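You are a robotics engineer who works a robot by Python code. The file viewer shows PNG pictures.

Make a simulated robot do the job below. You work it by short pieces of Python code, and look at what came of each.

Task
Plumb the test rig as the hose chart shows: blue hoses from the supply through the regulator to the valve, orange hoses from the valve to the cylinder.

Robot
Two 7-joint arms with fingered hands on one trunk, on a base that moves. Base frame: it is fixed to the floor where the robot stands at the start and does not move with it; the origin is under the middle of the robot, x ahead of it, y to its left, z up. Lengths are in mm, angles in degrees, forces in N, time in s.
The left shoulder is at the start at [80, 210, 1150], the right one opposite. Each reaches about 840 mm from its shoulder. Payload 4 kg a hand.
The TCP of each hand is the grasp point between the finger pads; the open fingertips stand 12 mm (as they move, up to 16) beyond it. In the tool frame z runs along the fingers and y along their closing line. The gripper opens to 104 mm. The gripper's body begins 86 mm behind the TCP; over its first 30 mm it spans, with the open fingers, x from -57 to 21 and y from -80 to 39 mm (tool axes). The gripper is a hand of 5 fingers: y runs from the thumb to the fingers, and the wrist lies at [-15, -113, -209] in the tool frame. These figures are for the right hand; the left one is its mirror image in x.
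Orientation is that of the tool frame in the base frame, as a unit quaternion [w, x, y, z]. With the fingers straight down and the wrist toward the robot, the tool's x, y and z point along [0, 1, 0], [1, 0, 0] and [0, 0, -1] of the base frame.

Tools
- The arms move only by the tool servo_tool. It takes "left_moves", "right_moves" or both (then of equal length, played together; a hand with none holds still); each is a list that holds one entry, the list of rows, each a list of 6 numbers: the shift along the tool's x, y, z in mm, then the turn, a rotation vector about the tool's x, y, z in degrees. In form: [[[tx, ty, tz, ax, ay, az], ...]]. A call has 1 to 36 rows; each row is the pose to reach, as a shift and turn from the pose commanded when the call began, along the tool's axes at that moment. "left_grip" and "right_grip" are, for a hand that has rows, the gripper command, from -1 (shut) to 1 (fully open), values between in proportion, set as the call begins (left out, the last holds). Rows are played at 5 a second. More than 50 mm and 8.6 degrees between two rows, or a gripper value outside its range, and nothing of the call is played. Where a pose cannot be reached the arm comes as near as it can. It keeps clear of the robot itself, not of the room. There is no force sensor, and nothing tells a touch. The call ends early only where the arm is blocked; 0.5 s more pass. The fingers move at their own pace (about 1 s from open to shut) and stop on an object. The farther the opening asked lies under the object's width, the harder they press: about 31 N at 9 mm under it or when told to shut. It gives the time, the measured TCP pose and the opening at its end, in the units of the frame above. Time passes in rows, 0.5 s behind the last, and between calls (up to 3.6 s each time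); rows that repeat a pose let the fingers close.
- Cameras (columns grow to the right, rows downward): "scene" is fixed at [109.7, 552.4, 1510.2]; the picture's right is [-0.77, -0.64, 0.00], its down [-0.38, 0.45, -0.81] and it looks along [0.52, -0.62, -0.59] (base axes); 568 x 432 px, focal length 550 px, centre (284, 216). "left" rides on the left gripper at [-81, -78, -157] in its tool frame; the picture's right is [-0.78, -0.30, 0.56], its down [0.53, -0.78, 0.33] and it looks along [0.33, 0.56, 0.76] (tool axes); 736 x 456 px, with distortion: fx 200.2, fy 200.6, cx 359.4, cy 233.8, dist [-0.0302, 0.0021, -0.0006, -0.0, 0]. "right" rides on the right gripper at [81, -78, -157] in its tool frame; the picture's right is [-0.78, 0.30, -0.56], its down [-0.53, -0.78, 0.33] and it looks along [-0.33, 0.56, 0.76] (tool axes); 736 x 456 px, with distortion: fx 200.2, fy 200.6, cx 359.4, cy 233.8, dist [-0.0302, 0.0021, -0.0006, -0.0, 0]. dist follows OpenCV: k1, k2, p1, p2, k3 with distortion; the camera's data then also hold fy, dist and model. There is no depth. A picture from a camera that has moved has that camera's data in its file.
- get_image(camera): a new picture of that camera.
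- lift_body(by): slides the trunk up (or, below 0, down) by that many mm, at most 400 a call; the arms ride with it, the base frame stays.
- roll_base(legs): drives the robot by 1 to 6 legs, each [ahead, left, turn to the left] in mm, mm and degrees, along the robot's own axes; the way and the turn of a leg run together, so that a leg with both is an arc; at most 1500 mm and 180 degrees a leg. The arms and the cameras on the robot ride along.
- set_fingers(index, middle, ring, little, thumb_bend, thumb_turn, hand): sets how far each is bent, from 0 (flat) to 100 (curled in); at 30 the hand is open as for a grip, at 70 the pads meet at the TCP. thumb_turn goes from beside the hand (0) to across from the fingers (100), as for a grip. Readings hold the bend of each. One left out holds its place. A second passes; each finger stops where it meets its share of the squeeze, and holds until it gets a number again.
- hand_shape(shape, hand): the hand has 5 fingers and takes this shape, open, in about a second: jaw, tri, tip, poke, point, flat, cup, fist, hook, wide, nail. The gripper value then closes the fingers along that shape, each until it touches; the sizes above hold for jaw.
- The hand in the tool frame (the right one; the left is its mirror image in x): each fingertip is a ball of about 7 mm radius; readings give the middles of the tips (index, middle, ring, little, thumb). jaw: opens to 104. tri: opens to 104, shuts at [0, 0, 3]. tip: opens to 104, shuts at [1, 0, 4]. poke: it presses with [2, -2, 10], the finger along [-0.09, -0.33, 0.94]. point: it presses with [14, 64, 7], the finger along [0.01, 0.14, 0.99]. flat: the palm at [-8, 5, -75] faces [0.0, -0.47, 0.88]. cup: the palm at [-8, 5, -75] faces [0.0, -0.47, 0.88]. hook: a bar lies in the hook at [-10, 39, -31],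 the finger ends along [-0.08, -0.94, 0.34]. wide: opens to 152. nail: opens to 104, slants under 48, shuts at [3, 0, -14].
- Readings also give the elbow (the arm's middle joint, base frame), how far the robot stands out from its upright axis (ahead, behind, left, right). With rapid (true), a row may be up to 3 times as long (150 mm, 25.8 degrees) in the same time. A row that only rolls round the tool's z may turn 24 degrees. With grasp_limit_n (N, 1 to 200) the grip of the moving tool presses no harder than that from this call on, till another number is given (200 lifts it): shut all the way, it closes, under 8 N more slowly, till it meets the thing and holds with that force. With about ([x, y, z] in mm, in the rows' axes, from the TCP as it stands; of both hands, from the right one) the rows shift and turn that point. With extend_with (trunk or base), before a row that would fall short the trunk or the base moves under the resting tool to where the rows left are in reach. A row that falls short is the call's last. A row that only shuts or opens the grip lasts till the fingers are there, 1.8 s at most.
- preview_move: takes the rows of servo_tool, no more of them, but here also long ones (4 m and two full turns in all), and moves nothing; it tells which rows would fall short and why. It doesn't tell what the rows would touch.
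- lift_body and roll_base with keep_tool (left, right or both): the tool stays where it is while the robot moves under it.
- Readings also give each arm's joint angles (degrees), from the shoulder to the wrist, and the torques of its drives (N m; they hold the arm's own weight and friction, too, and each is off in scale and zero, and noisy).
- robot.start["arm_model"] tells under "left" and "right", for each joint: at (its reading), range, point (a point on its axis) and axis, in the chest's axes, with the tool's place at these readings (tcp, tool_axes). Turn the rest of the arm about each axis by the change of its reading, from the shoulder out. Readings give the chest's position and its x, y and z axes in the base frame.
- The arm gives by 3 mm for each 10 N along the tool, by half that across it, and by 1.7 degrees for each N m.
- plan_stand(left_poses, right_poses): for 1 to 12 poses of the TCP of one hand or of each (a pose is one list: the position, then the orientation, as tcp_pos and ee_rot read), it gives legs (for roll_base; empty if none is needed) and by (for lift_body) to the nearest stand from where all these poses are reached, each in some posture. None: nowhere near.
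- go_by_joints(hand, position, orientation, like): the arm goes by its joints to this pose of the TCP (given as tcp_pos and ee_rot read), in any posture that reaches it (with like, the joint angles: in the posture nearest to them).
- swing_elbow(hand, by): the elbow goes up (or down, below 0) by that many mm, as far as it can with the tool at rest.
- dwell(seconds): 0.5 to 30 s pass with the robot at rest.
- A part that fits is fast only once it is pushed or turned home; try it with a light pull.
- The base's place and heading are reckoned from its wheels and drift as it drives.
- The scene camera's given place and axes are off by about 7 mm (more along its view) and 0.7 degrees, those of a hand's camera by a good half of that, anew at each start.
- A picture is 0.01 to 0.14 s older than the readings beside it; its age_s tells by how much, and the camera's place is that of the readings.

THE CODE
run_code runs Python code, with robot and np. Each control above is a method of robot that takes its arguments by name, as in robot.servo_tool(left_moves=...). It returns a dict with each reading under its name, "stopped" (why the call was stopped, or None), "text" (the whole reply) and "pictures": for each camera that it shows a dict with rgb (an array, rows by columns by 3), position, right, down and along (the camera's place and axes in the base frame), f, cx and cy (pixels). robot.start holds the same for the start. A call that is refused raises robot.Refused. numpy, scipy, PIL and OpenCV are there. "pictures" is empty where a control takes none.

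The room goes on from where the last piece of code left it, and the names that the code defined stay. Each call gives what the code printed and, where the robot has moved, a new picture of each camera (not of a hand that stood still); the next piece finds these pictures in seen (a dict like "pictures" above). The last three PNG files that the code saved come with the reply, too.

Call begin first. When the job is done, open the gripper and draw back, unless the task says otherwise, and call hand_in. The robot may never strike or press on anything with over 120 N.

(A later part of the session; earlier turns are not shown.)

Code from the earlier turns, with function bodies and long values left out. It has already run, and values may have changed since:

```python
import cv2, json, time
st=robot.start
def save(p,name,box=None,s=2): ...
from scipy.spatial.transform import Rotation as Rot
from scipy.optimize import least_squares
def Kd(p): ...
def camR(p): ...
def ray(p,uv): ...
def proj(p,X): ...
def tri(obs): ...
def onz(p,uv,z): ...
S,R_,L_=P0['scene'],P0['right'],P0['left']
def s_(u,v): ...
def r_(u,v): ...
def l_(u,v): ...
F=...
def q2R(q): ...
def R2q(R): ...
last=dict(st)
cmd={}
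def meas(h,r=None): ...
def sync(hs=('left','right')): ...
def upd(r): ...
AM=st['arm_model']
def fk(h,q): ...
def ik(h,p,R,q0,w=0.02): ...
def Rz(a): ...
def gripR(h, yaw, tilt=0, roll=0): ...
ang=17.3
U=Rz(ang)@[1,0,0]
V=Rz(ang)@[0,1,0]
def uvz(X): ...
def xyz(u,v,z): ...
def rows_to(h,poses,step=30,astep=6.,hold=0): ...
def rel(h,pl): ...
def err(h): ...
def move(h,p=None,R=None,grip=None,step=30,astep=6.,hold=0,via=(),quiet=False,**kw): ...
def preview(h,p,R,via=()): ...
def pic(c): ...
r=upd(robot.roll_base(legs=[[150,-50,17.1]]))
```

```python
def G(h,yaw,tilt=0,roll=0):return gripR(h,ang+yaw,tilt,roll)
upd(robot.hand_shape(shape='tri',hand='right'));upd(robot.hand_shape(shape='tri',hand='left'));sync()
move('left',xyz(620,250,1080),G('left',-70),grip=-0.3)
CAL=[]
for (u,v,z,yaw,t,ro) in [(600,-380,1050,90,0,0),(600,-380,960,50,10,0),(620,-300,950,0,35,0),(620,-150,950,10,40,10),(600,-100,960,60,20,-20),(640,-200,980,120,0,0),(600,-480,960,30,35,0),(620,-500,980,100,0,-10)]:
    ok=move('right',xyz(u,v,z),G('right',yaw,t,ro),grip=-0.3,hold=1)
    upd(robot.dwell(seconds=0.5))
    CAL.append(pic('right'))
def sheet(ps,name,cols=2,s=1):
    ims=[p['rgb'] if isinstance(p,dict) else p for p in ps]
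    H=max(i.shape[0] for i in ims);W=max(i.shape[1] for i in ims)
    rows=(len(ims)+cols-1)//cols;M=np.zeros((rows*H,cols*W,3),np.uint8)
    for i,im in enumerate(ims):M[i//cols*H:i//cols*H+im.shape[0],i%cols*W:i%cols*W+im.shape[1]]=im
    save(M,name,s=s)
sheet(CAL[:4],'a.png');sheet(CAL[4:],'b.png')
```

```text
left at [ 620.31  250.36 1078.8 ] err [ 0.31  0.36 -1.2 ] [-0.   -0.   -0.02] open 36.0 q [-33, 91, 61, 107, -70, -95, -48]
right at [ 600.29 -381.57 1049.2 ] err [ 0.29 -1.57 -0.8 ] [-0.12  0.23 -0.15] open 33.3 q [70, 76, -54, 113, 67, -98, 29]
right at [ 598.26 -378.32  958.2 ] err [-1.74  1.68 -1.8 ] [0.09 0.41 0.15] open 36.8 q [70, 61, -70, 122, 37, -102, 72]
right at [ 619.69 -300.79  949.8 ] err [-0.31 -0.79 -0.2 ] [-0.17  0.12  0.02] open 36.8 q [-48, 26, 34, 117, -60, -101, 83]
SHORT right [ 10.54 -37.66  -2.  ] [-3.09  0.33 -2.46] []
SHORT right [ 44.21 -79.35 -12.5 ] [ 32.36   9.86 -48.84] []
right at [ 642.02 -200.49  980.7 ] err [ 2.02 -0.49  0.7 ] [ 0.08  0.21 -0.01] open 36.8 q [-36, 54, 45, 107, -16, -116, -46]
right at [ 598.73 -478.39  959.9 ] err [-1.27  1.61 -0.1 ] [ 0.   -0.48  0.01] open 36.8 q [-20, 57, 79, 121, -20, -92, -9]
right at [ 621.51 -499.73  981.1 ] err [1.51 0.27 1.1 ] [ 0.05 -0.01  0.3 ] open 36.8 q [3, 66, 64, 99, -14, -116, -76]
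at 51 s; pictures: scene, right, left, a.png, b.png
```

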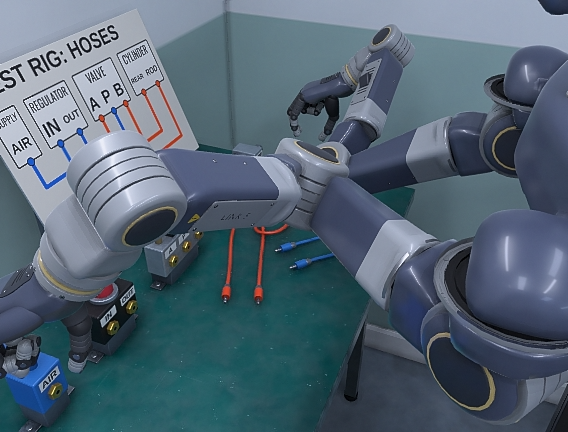

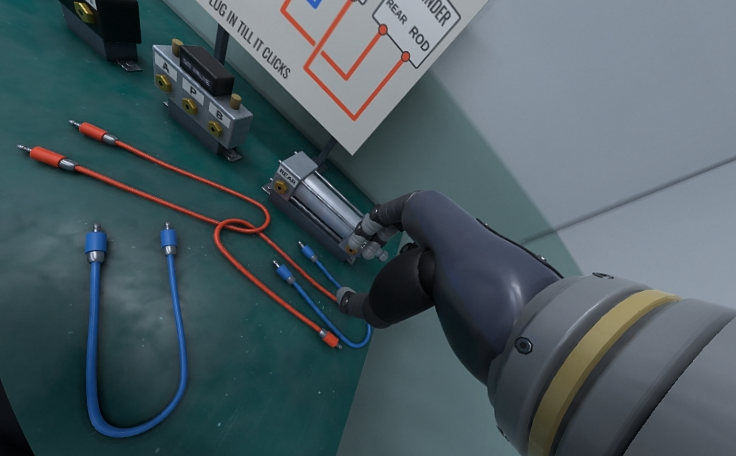

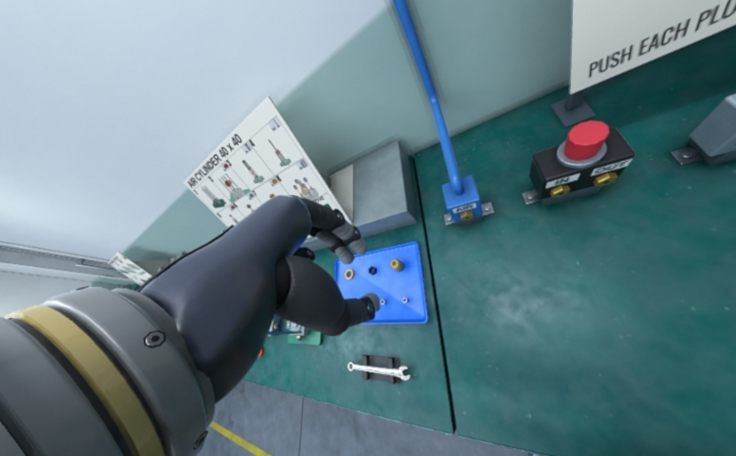

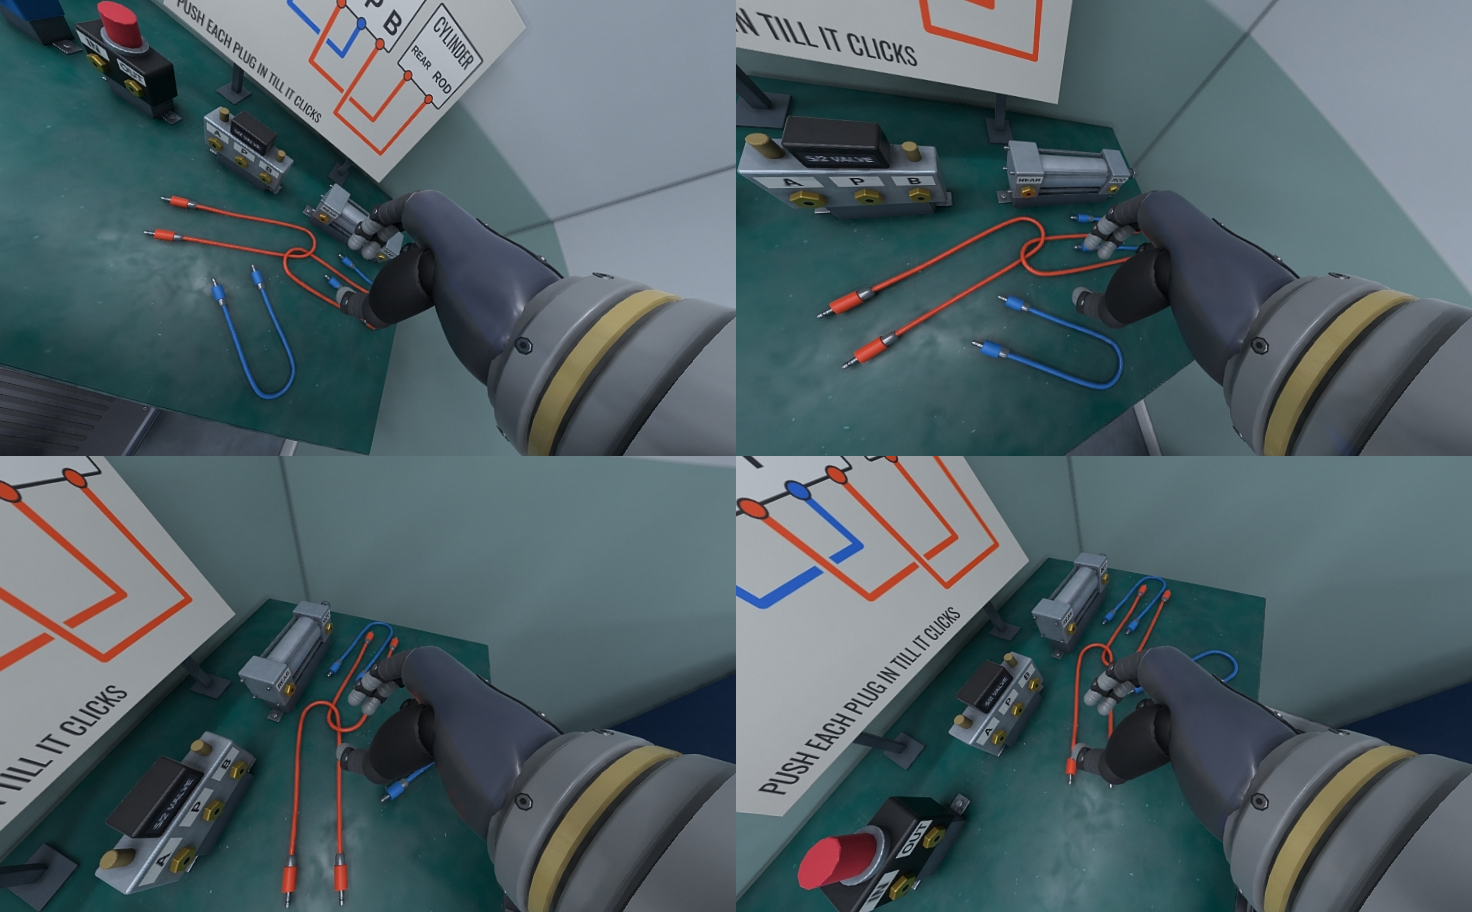

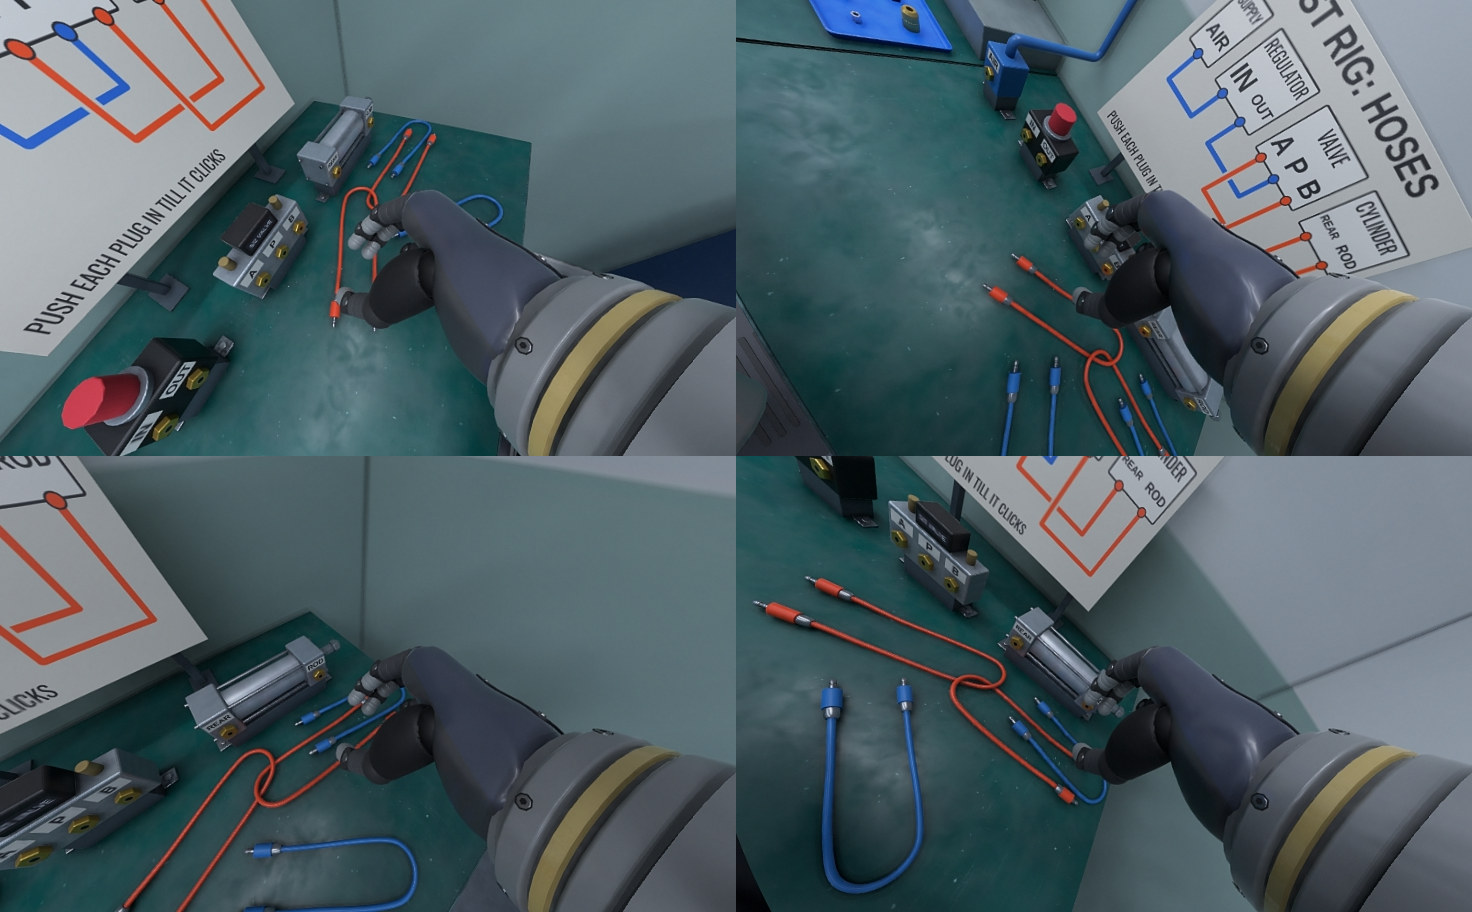

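```python
print(uvz(np.array(last['right_elbow'])),uvz(np.array(last['left_elbow'])))
r=upd(robot.go_by_joints(hand='right',position=list(xyz(560,-520,1080)),orientation=R2q(G('right',70,10)),like=[70,76,-54,113,67,-98,29]));sync(['right'])
print(r['right_joint angles'],uvz(np.array(last['right_elbow'])),uvz(meas('right')[0]))
CAL.append(pic('right'))
for (u,v,z,yaw,t,ro) in [(620,250,1080,-70,0,0),(600,150,980,-50,10,0),(600,50,970,-80,0,0),(620,-60,980,-110,0,0),(600,-100,960,-60,20,0),(610,0,960,-25,30,0),(600,150,960,-10,35,-10)]:
    ok=move('left',xyz(u,v,z),G('left',yaw,t,ro),hold=1)
    print(uvz(np.array(last['left_elbow'])))
    upd(robot.dwell(seconds=0.5))
    CAL.append(pic('left'))
    if not ok:break
sheet(CAL[9:13],'a.png');sheet(CAL[12:],'b.png')
```

```text
[ 496.31 -277.23 1024.8 ] [ 466.    -38.94 1153.6 ]
[91.0, 79.7, -50.9, 102.1, 78.2, -92.5, 26.7] [ 209.59 -573.99 1091.  ] [ 560.67 -519.53 1080.  ]
left at [ 620.19  250.29 1079.4 ] err [ 0.19  0.29 -0.6 ] [ 0.   -0.   -0.02] open 36.0 q [-33, 91, 61, 107, -70, -95, -48]
[ 467.36  -41.98 1155.4 ]
left at [599.8  152.22 978.8 ] err [-0.2   2.22 -1.2 ] [-0.08 -0.02  0.16] open 36.0 q [-61, 72, 72, 122, -65, -80, -11]
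[ 344.63 -121.27 1058.7 ]
left at [600.19  50.92 968.2 ] err [ 0.19  0.92 -1.8 ] [-0.29  0.18 -0.07] open 36.0 q [-73, 68, 70, 118, -62, -84, -25]
[ 284.88 -133.87 1039.4 ]
left at [620.32 -59.67 980.  ] err [0.32 0.33 0.  ] [ 0.    0.16 -0.05] open 36.0 q [-74, 72, 68, 106, -52, -88, -41]
[ 285.42 -142.21 1055.2 ]
left at [599.35 -98.07 959.6 ] err [-0.65  1.93 -0.4 ] [-0.01 -0.01  0.2 ] open 36.0 q [-95, 68, 74, 108, -71, -69, 29]
[ 184.02 -135.87 1039.3 ]
left at [607.26   4.   959.6 ] err [-2.74  4.   -0.4 ] [ 0.06  0.25 -0.01] open 36.0 q [-94, 64, 77, 114, -84, -67, 62]
[ 186.49 -126.27 1018.4 ]
left at [600.07 153.08 960.6 ] err [0.07 3.08 0.6 ] [ 0.    0.15 -0.09] open 36.0 q [-74, 68, 83, 126, -66, -68, 45]
[ 285.83 -135.85 1043.6 ]
at 71 s; pictures: scene, right, left, a.png, b.png
```

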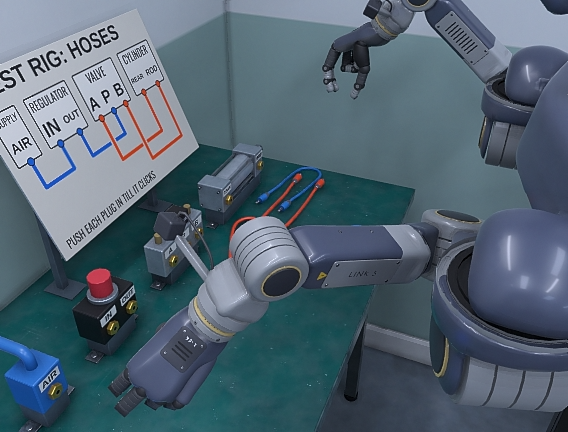

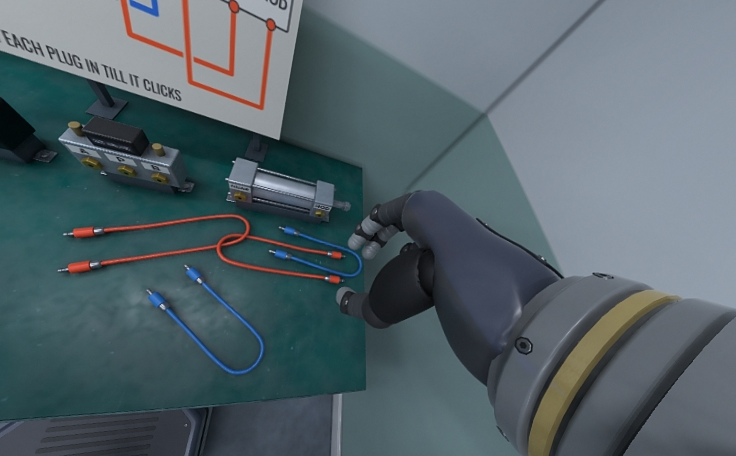

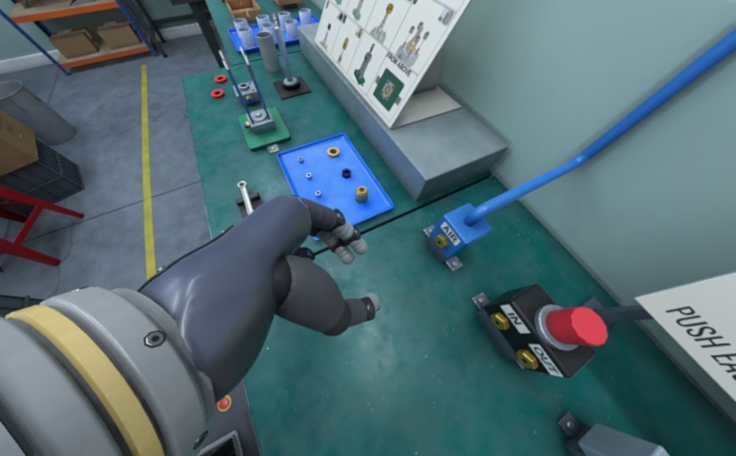

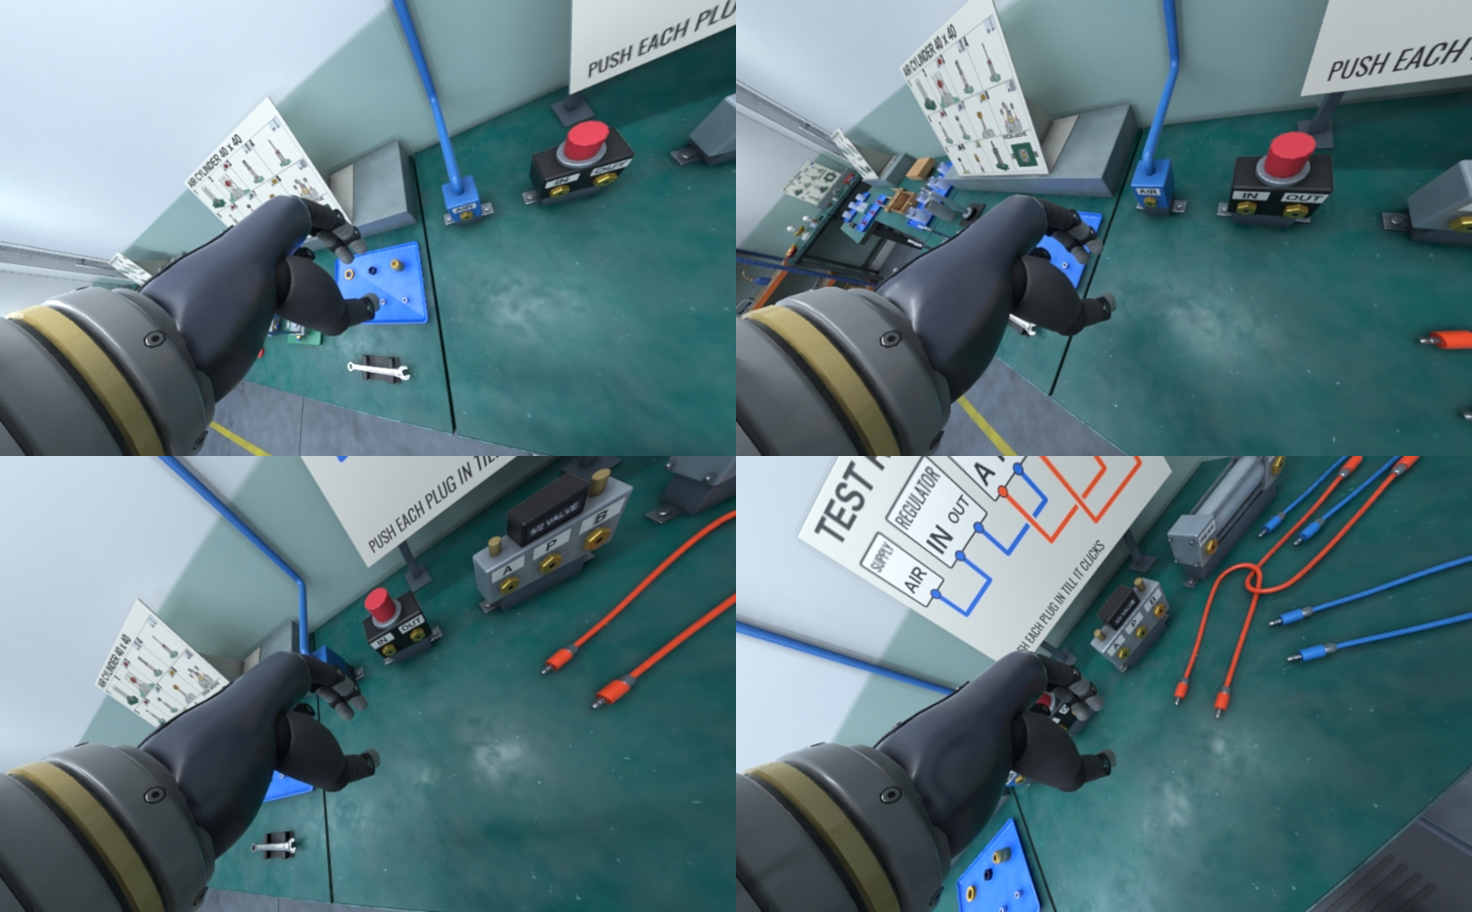

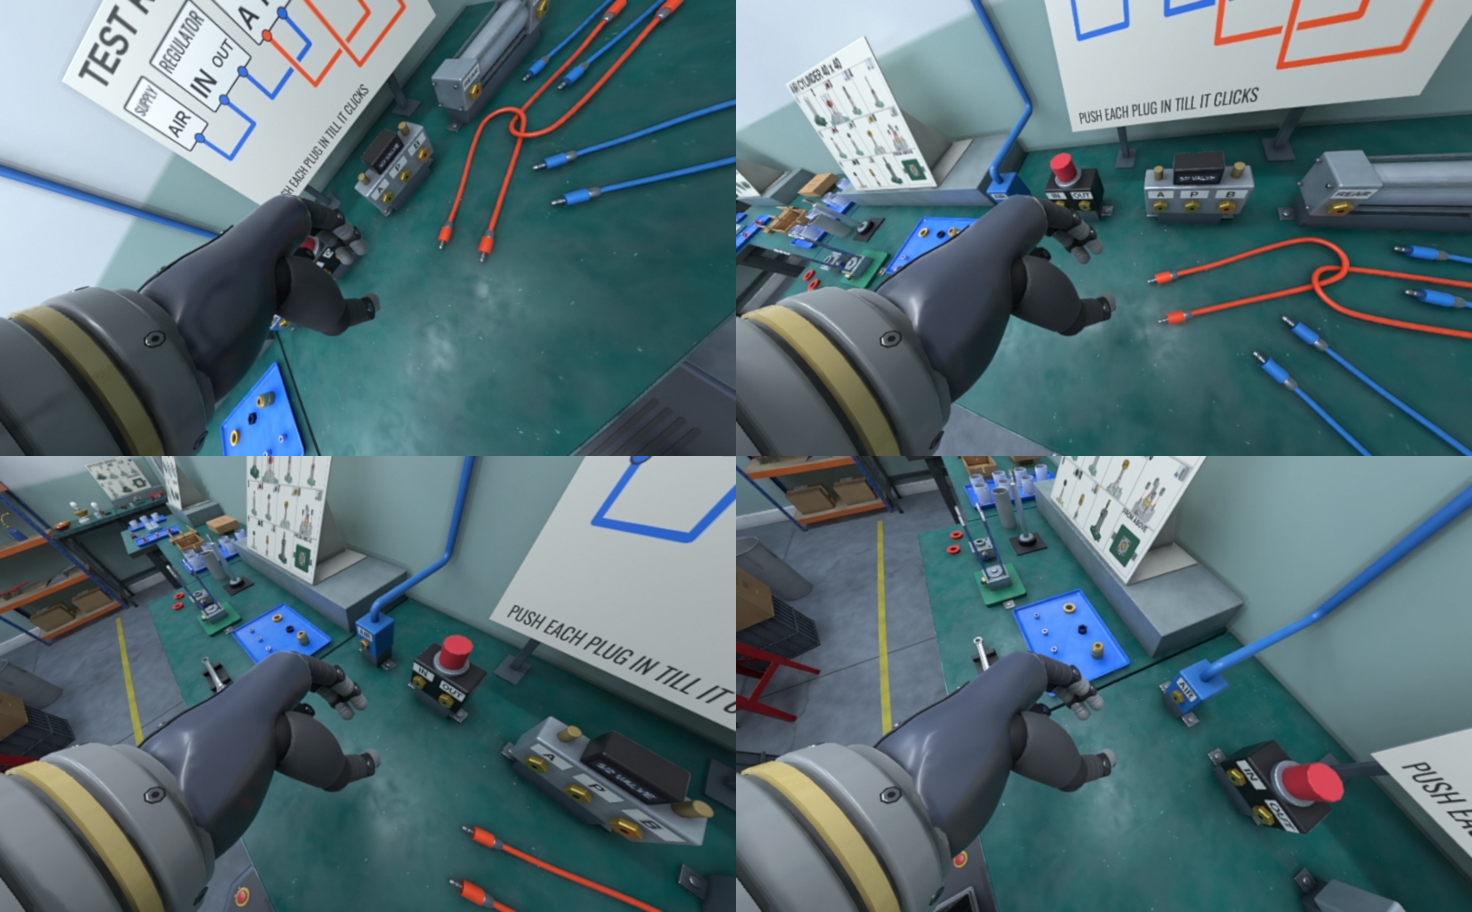

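```python
def handmask(c):
    m=np.full((456,736),255,np.uint8)
    poly=np.array([(330,290),(342,240),(375,198),(420,183),(460,200),(565,262),(660,272),(736,295),(736,456),(490,456),(478,390),(440,340),(425,320),(380,337),(335,320)])
    if c=='left':poly=np.array([(720-x,y+4) for x,y in poly]);poly[poly[:,0]<0,0]=0
    cv2.fillPoly(m,[poly],0);return m
sift=cv2.SIFT_create(contrastThreshold=0.02)
def feats(p):
    if 'kp' not in p:
        g=cv2.cvtColor(p['rgb'],cv2.COLOR_RGB2GRAY)
        g=cv2.resize(g,None,fx=2,fy=2,interpolation=cv2.INTER_CUBIC)
        m=cv2.resize(handmask(p['cam']),None,fx=2,fy=2,interpolation=cv2.INTER_NEAREST)
        k,d=sift.detectAndCompute(g,m)
        uv=(np.array([x.pt for x in k])-0.25+.5)/2-.5
        d=np.sqrt(d/d.sum(1,keepdims=True)).astype(np.float32)
        K,dd=Kd(p);x=cv2.undistortPointsIter(uv[:,None],K,dd,None,None,(3,50,1e-9))[:,0]
        p['kp']=uv;p['des']=d;p['xn']=np.c_[x,np.ones(len(x))];p['ksz']=np.array([x.size for x in k])/2
    return p
def epi(Ra,ta,Rb,tb,xa,xb):
    Rr=Rb.T@Ra;t=Rb.T@(ta-tb);t=t/np.linalg.norm(t)
    E=np.array([[0,-t[2],t[1]],[t[2],0,-t[0]],[-t[1],t[0],0]])@Rr
    l=xa@E.T;m=xb@E
    return 200*np.sum(xb*l,1)/np.sqrt(l[:,0]**2+l[:,1]**2+m[:,0]**2+m[:,1]**2)
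bf=cv2.BFMatcher()
M=[]
for i,a in enumerate(CAL):
    for j,b in enumerate(CAL):
        if j<=i:continue
        feats(a);feats(b)
        ms=[(m.queryIdx,m.trainIdx) for m,n in bf.knnMatch(a['des'],b['des'],k=2) if m.distance<0.75*n.distance]
        if not ms:continue
        ms=np.array(ms);e=epi(camR(a),a['position'],camR(b),b['position'],a['xn'][ms[:,0]],b['xn'][ms[:,1]])
        ok=(abs(e)<7)&(a['ksz'][ms[:,0]]<10)
        if ok.sum()>=6:M.append((i,j,ms[ok]))
print(len(M),sum(len(m[2]) for m in M))
def corr(p,d,e=np.zeros(6)):
    R=camR(p);return R@Rot.from_rotvec(np.radians(d[3:]+e[3:])).as_matrix(),p['position']+R@(d[:3]+e[:3])
def res(x,pr=True):
    D={'right':x[:6],'left':x[6:12]};E=x[12:].reshape(-1,6)
    C=[corr(p,D[p['cam']],e) for p,e in zip(CAL,E)]
    r=[epi(*C[i],*C[j],CAL[i]['xn'][m[:,0]],CAL[j]['xn'][m[:,1]]) for i,j,m in M]
    r=np.concatenate(r)
    if not pr:return r
    r=r/0.4; r=np.sign(r)*np.sqrt(np.log1p(r**2))
    return np.r_[r,x[:12]/np.tile([4,4,4,.5,.5,.5],2),(E/[.4,.4,.4,.08,.08,.08]).ravel()]
x0=np.zeros(12+6*len(CAL));print(np.median(abs(res(x0,False))))
s0=least_squares(lambda y:res(np.r_[y,x0[12:]],False),x0[:12],loss='soft_l1');x0[:12]=s0.x;print(s0.x,np.median(abs(res(x0,False))))
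sol=least_squares(res,x0,max_nfev=30)
print(sol.x[:12],np.median(abs(res(sol.x,False))));print(sol.x[12:].reshape(-1,6))
print('sd',np.sqrt(np.diag(np.linalg.inv(sol.jac.T@sol.jac)))[:12])
```

```text
96 8474
0.8802572637734143
[ 1.08  0.99  2.64 -0.24  0.3  -0.52  0.2  -0.31  4.08 -0.08  0.3   0.34] 0.4382198704057878
[ 1.96  1.63  2.95 -0.26  0.17 -0.39  2.06 -0.45  5.72 -0.11 -0.02  0.19] 0.18640444481973595
[[ 0.78 -0.64  0.49 -0.11  0.02  0.06]
 [ 0.28 -1.24 -1.31 -0.22  0.05 -0.18]
 [ 0.3  -0.83 -0.3  -0.    0.14 -0.03]
 [-1.22  0.43  0.77  0.06 -0.16  0.03]
 [ 0.    0.41  0.01 -0.02 -0.02  0.05]
 [-0.99  0.52  1.28  0.13  0.3   0.04]
 [ 1.26  1.29 -0.62  0.19 -0.11  0.14]
 [-0.62 -0.35 -0.06 -0.04 -0.13 -0.08]
 [ 0.24  0.42 -0.21  0.02 -0.09 -0.04]
 [-0.21  0.89  0.11 -0.01  0.05 -0.01]
 [-0.63  0.67  0.13 -0.02 -0.01 -0.02]
 [-0.31  0.13  0.21 -0.12  0.03 -0.09]
 [ 0.36 -1.32 -0.21  0.01  0.06 -0.03]
 [ 0.23 -0.5   0.28 -0.05 -0.01  0.03]
 [ 0.47 -0.22  0.29  0.09 -0.04  0.09]
 [ 0.11  0.36 -0.74  0.1  -0.09  0.03]]
sd [0.3  0.29 0.83 0.04 0.04 0.05 0.39 0.27 0.83 0.05 0.04 0.05]
at 71 s; pictures: none, as the robot has not moved
```

```python
DC={'right':sol.x[:6].copy(),'left':sol.x[6:12].copy()}
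def fix(p,e=np.zeros(6)):
    if p['cam']=='scene':return p
    R,t=corr(p,DC[p['cam']],e);q=dict(p);q['raw']=p
    q['position']=t;q['right'],q['down'],q['along']=R.T;return q
CF=[fix(p,e) for p,e in zip(CAL,sol.x[12:].reshape(-1,6))]
for p in CAL[:4]:
    t,R=p['tcp'];print(R.T@(p['position']-t),Rot.from_matrix(R.T@camR(p)).as_rotvec(degrees=True))
def rect(p,C,ex,ey,w,h,s):
    a=(np.arange(int(w*s))+.5)/s-w/2;b=(np.arange(int(h*s))+.5)/s-h/2
    X=C+a[None,:,None]*ex+b[:,None,None]*ey
    Xc=(X-p['position'])@camR(p);K,d=Kd(p)
    x=Xc[...,0]/Xc[...,2];y=Xc[...,1]/Xc[...,2];r2=x*x+y*y;k=1+d[0]*r2+d[1]*r2*r2
    uu=K[0,0]*(x*k+2*d[2]*x*y+d[3]*(r2+2*x*x))+K[0,2];vv=K[1,1]*(y*k+d[2]*(r2+2*y*y)+2*d[3]*x*y)+K[1,2]
    uu[Xc[...,2]<=0]=-100
    return cv2.remap(p['rgb'],uu.astype(np.float32),vv.astype(np.float32),cv2.INTER_CUBIC)
Z=np.array([0,0,1.])
def vis(p,X,m=8):
    if (X-p['position'])@p['along']<20:return False
    u,v=proj(p,X)
    H,W=p['rgb'].shape[:2]
    if not(m<u<W-m and m<v<H-m):return False
    return p['cam']=='scene' or handmask(p['cam'])[int(v),int(u)]>0
PORT={'AIR':(750,173,858),'IN':(751,42,858),'OUT':(751,-8,858),'A':(752,-139,858),'P':(752,-186,858),'B':(752,-233,858),'REAR':(753,-366,858),'ROD':(753,-533,858)}
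PORT={k:xyz(*v) for k,v in PORT.items()}
def portsheet(ps,names,name,w=40,s=4,n=9):
    ims=[]
    for k in names:
        X=PORT[k];c=[]
        for i,p in enumerate(ps):
            d=X-p['position'];q=(d@U)/(d@d)
            if vis(p,X) and q>0:c.append((-q,i))
        c=sorted(c)[:n]
        for _,i in c:
            im=rect(ps[i],X,-V,-Z,w,w,s);h=int(w*s/2)
            cv2.drawMarker(im,(h,h),(255,0,0),cv2.MARKER_CROSS,10,1);cv2.putText(im,'%s %d'%(k,i),(2,12),0,.45,(255,255,0));ims.append(im)
        ims+=[np.zeros((w*s,w*s,3),np.uint8)]*(n-len(c))
    sheet(ims,name,cols=n)
portsheet(CF,PORT,'a.png')
```

```text
[  81.42  -78.72 -158.02] [-38.42  38.56 143.48]
[  80.5   -77.61 -157.74] [-38.56  38.5  143.64]
[  81.19  -77.8  -158.14] [-38.5   38.43 143.48]
[  79.51  -78.49 -159.29] [-38.73  38.56 143.79]
at 71 s; pictures: a.png
```

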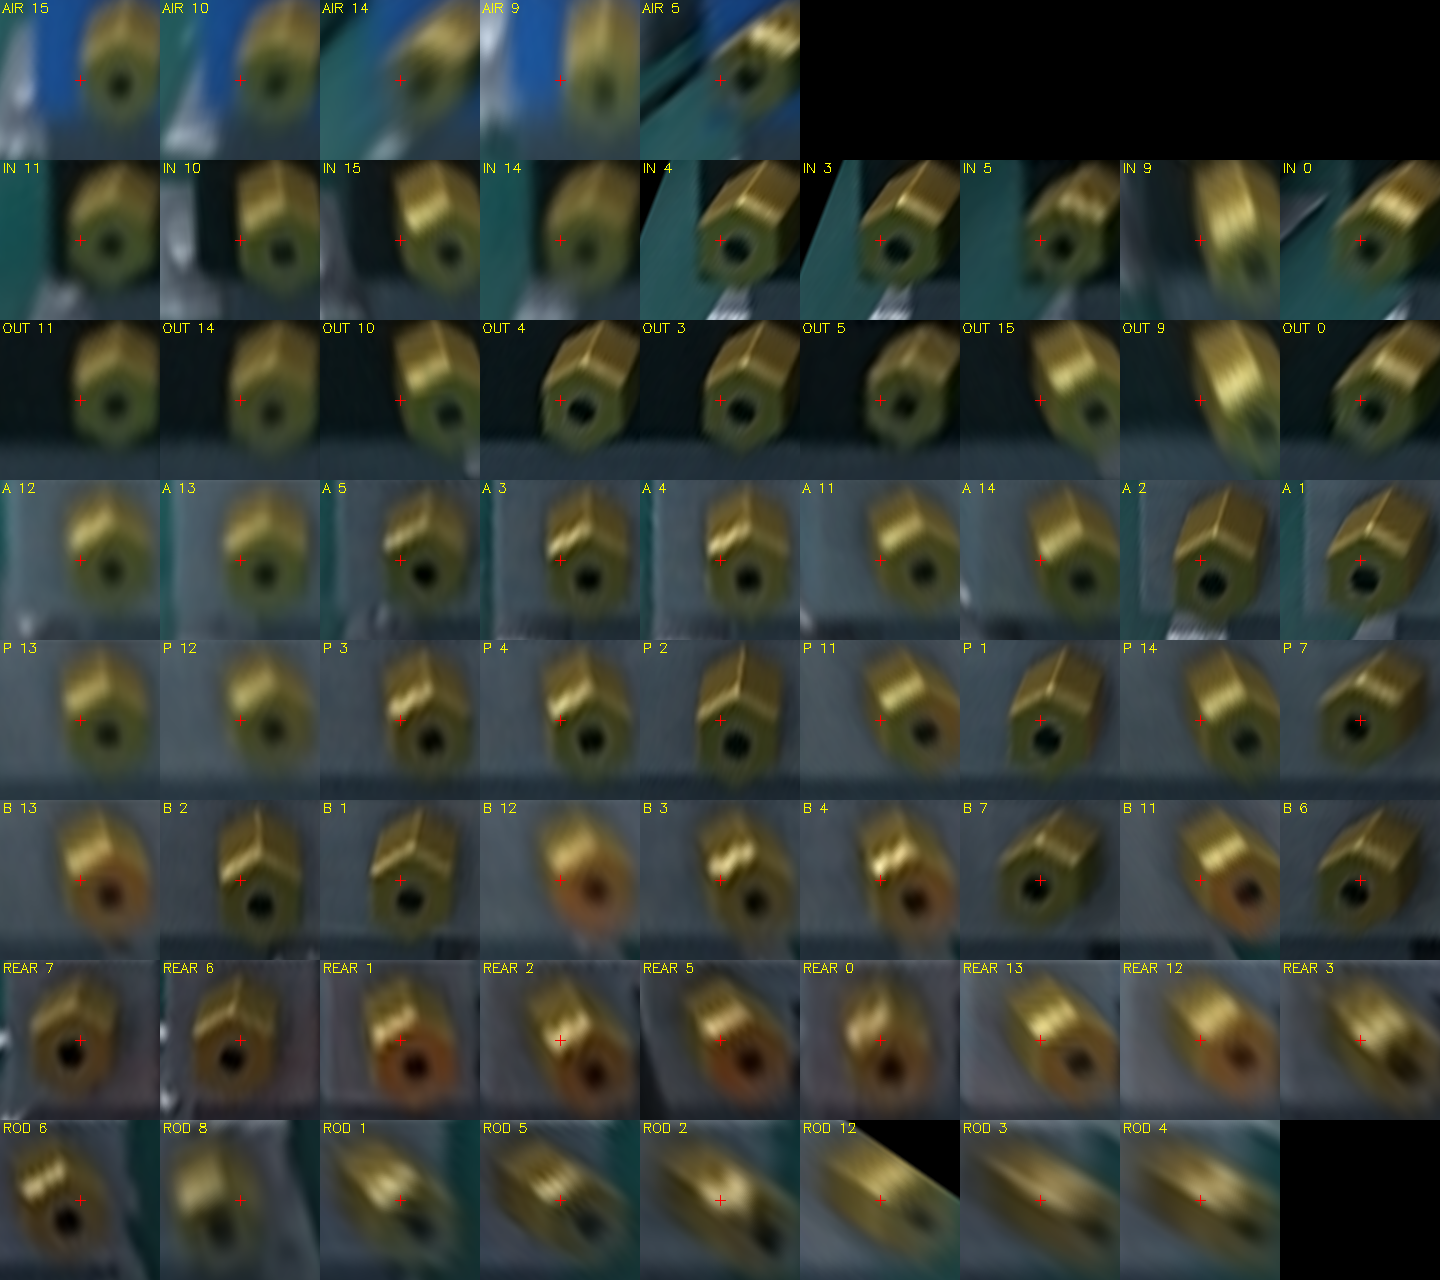

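```python
from scipy import ndimage as ndi
def hole(p,X,rad=5,s=5):
    w=40;im=rect(p,X,-V,-Z,w,w,s).astype(float);g=np.log(im[...,0]+im[...,1]+20)
    d=ndi.gaussian_filter(g,4*s)-ndi.gaussian_filter(g,1.6*s)
    a=(np.arange(w*s)+.5)/s-w/2;m=a[None]**2+a[:,None]**2<rad**2
    i,j=np.unravel_index(np.argmax(np.where(m,d,-9)),d.shape)
    return proj(p,X-V*a[j]-Z*a[i]),d[i,j],np.hypot(a[i],a[j])
g0={'AIR':(748,163,859),'IN':(748,35,859),'OUT':(748,-15,859),'A':(748,-145,859),'P':(748,-192,859),'B':(748,-236,859),'REAR':(748,-365,858),'ROD':(748,-528,858)}
OBS={}
for k in PORT:
    X=xyz(*g0[k])
    for it in range(3):
        o=[]
        for i,p in enumerate(CF):
            d=X-p['position']
            if vis(p,X) and (d@U)/(d@d)>0.0007:
                uv,sc,off=hole(p,X,5 if it==0 else 3)
                if off<(4.8 if it==0 else 2.8) and sc>0.05:o.append((p,uv))
        X,r=tri(o)
    PORT[k]=X;OBS[k]=o;print(k,uvz(X),len(o),np.std(r))
portsheet(CF,PORT,'a.png')
```

```text
AIR [746.95 162.08 862.01] 5 0.2596485240812566
IN [745.84  32.27 863.35] 9 0.235553898182248
OUT [745.77 -17.72 863.28] 10 0.2000490383120836
A [ 745.34 -145.99  863.37] 13 0.20230624215442233
P [ 745.12 -191.94  863.63] 12 0.1382548814467784
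B [ 744.82 -237.9   863.8 ] 12 0.27685236638835353
REAR [ 744.59 -366.31  863.97] 11 0.17005426672456028
ROD [ 744.03 -525.34  864.45] 6 0.24804425896898935
at 71 s; pictures: a.png
```

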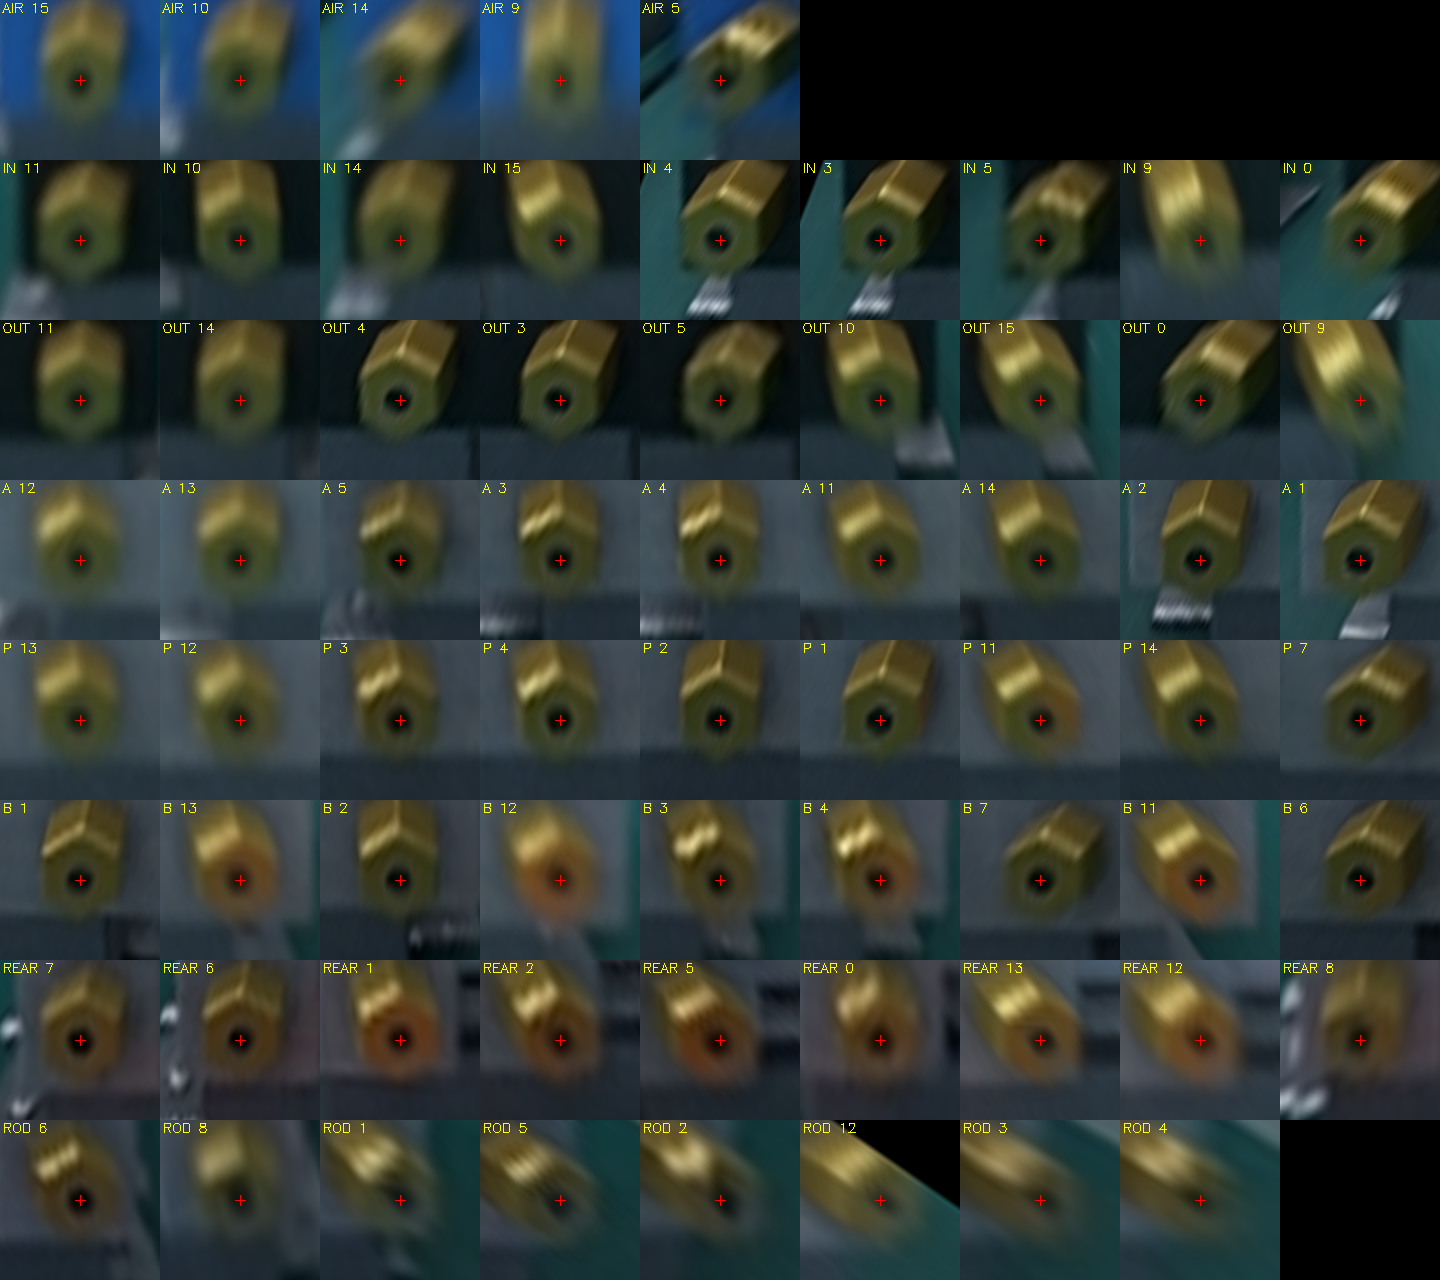

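```python
# table height from matched features
pts=[]
for i,j,m in M:
    a,b=CF[i],CF[j]
    if np.linalg.norm(a['position']-b['position'])<80:continue
    for ia,ib in m:
        o1,v1=a['position'],camR(a)@a['xn'][ia];o2,v2=b['position'],camR(b)@b['xn'][ib]
        t=np.linalg.lstsq(np.c_[v1,-v2],o2-o1,rcond=None)[0];X1=o1+t[0]*v1;X2=o2+t[1]*v2
        if np.linalg.norm(X1-X2)<0.8 and min(t)>0:pts.append(uvz((X1+X2)/2))
pts=np.array(pts);m=(pts[:,0]>420)&(pts[:,0]<740)&(pts[:,1]>-670)&(pts[:,1]<250)&(abs(pts[:,2]-800)<25)
print(np.histogram(pts[m,2],bins=np.arange(785,826,1)))
m=(pts[:,0]>800)&(pts[:,1]>-500)&(pts[:,1]<100)&(pts[:,2]>930)&(pts[:,0]<1100)
A=np.c_[np.ones(m.sum()),pts[m,2]];c=least_squares(lambda c:A@c-pts[m,0],[800,0],loss='cauchy').x;print('chart u at z 900,1000,1100,1200',[c@[1,z] for z in(900,1000,1100,1200)])
def top(p,u,v,w,h,s,z,grid=20):
    im=rect(p,xyz(u,v,z),-V,-U,w,h,s).copy()
    for vv in np.arange(np.ceil((v-w/2)/grid)*grid,v+w/2,grid):
        x=int((v+w/2-vv)*s);cv2.line(im,(x,0),(x,5),(255,255,0));cv2.putText(im,'%d'%vv,(x-14,16),0,.35,(255,255,0))
        for uu in np.arange(np.ceil((u-h/2)/grid)*grid,u+h/2,grid):
            y=int((u+h/2-uu)*s);cv2.circle(im,(x,y),1,(255,255,0),-1)
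    for uu in np.arange(np.ceil((u-h/2)/grid)*grid,u+h/2,grid):
        y=int((u+h/2-uu)*s);cv2.putText(im,'%d'%uu,(0,y+4),0,.35,(255,255,0))
    return im
sheet([top(CF[i],570,-300,120,120,4,812) for i in (0,1,6,7,8,12)],'a.png',cols=3)
sheet([top(CF[i],625,-160,120,120,4,812) for i in (0,1,2,5,7,11)],'b.png',cols=3)
save(top(CF[8],590,-390,600,380,2.4,808,50),'c.png',s=1)
```

```text
(array([ 1,  0,  0,  0,  0,  0,  0,  1,  0,  1,  0,  0,  2,  1,  1,  2,  3,  6, 11, 16, 11, 11,  7, 10, 17, 15, 17, 28, 28, 31, 19, 12, 13, 14,  3,  2,  0,  4,
        1,  0]), array([785, 786, 787, 788, 789, 790, 791, 792, 793, 794, 795, 796, 797, 798, 799, 800, 801, 802, 803, 804, 805, 806, 807, 808, 809, 810, 811, 812, 813, 814,
       815, 816, 817, 818, 819, 820, 821, 822, 823, 824, 825]))
chart u at z 900,1000,1100,1200 [np.float64(825.4748468229942), np.float64(865.2029185341219), np.float64(904.9309902452496), np.float64(944.6590619563774)]
at 71 s; pictures: a.png, b.png, c.png
```

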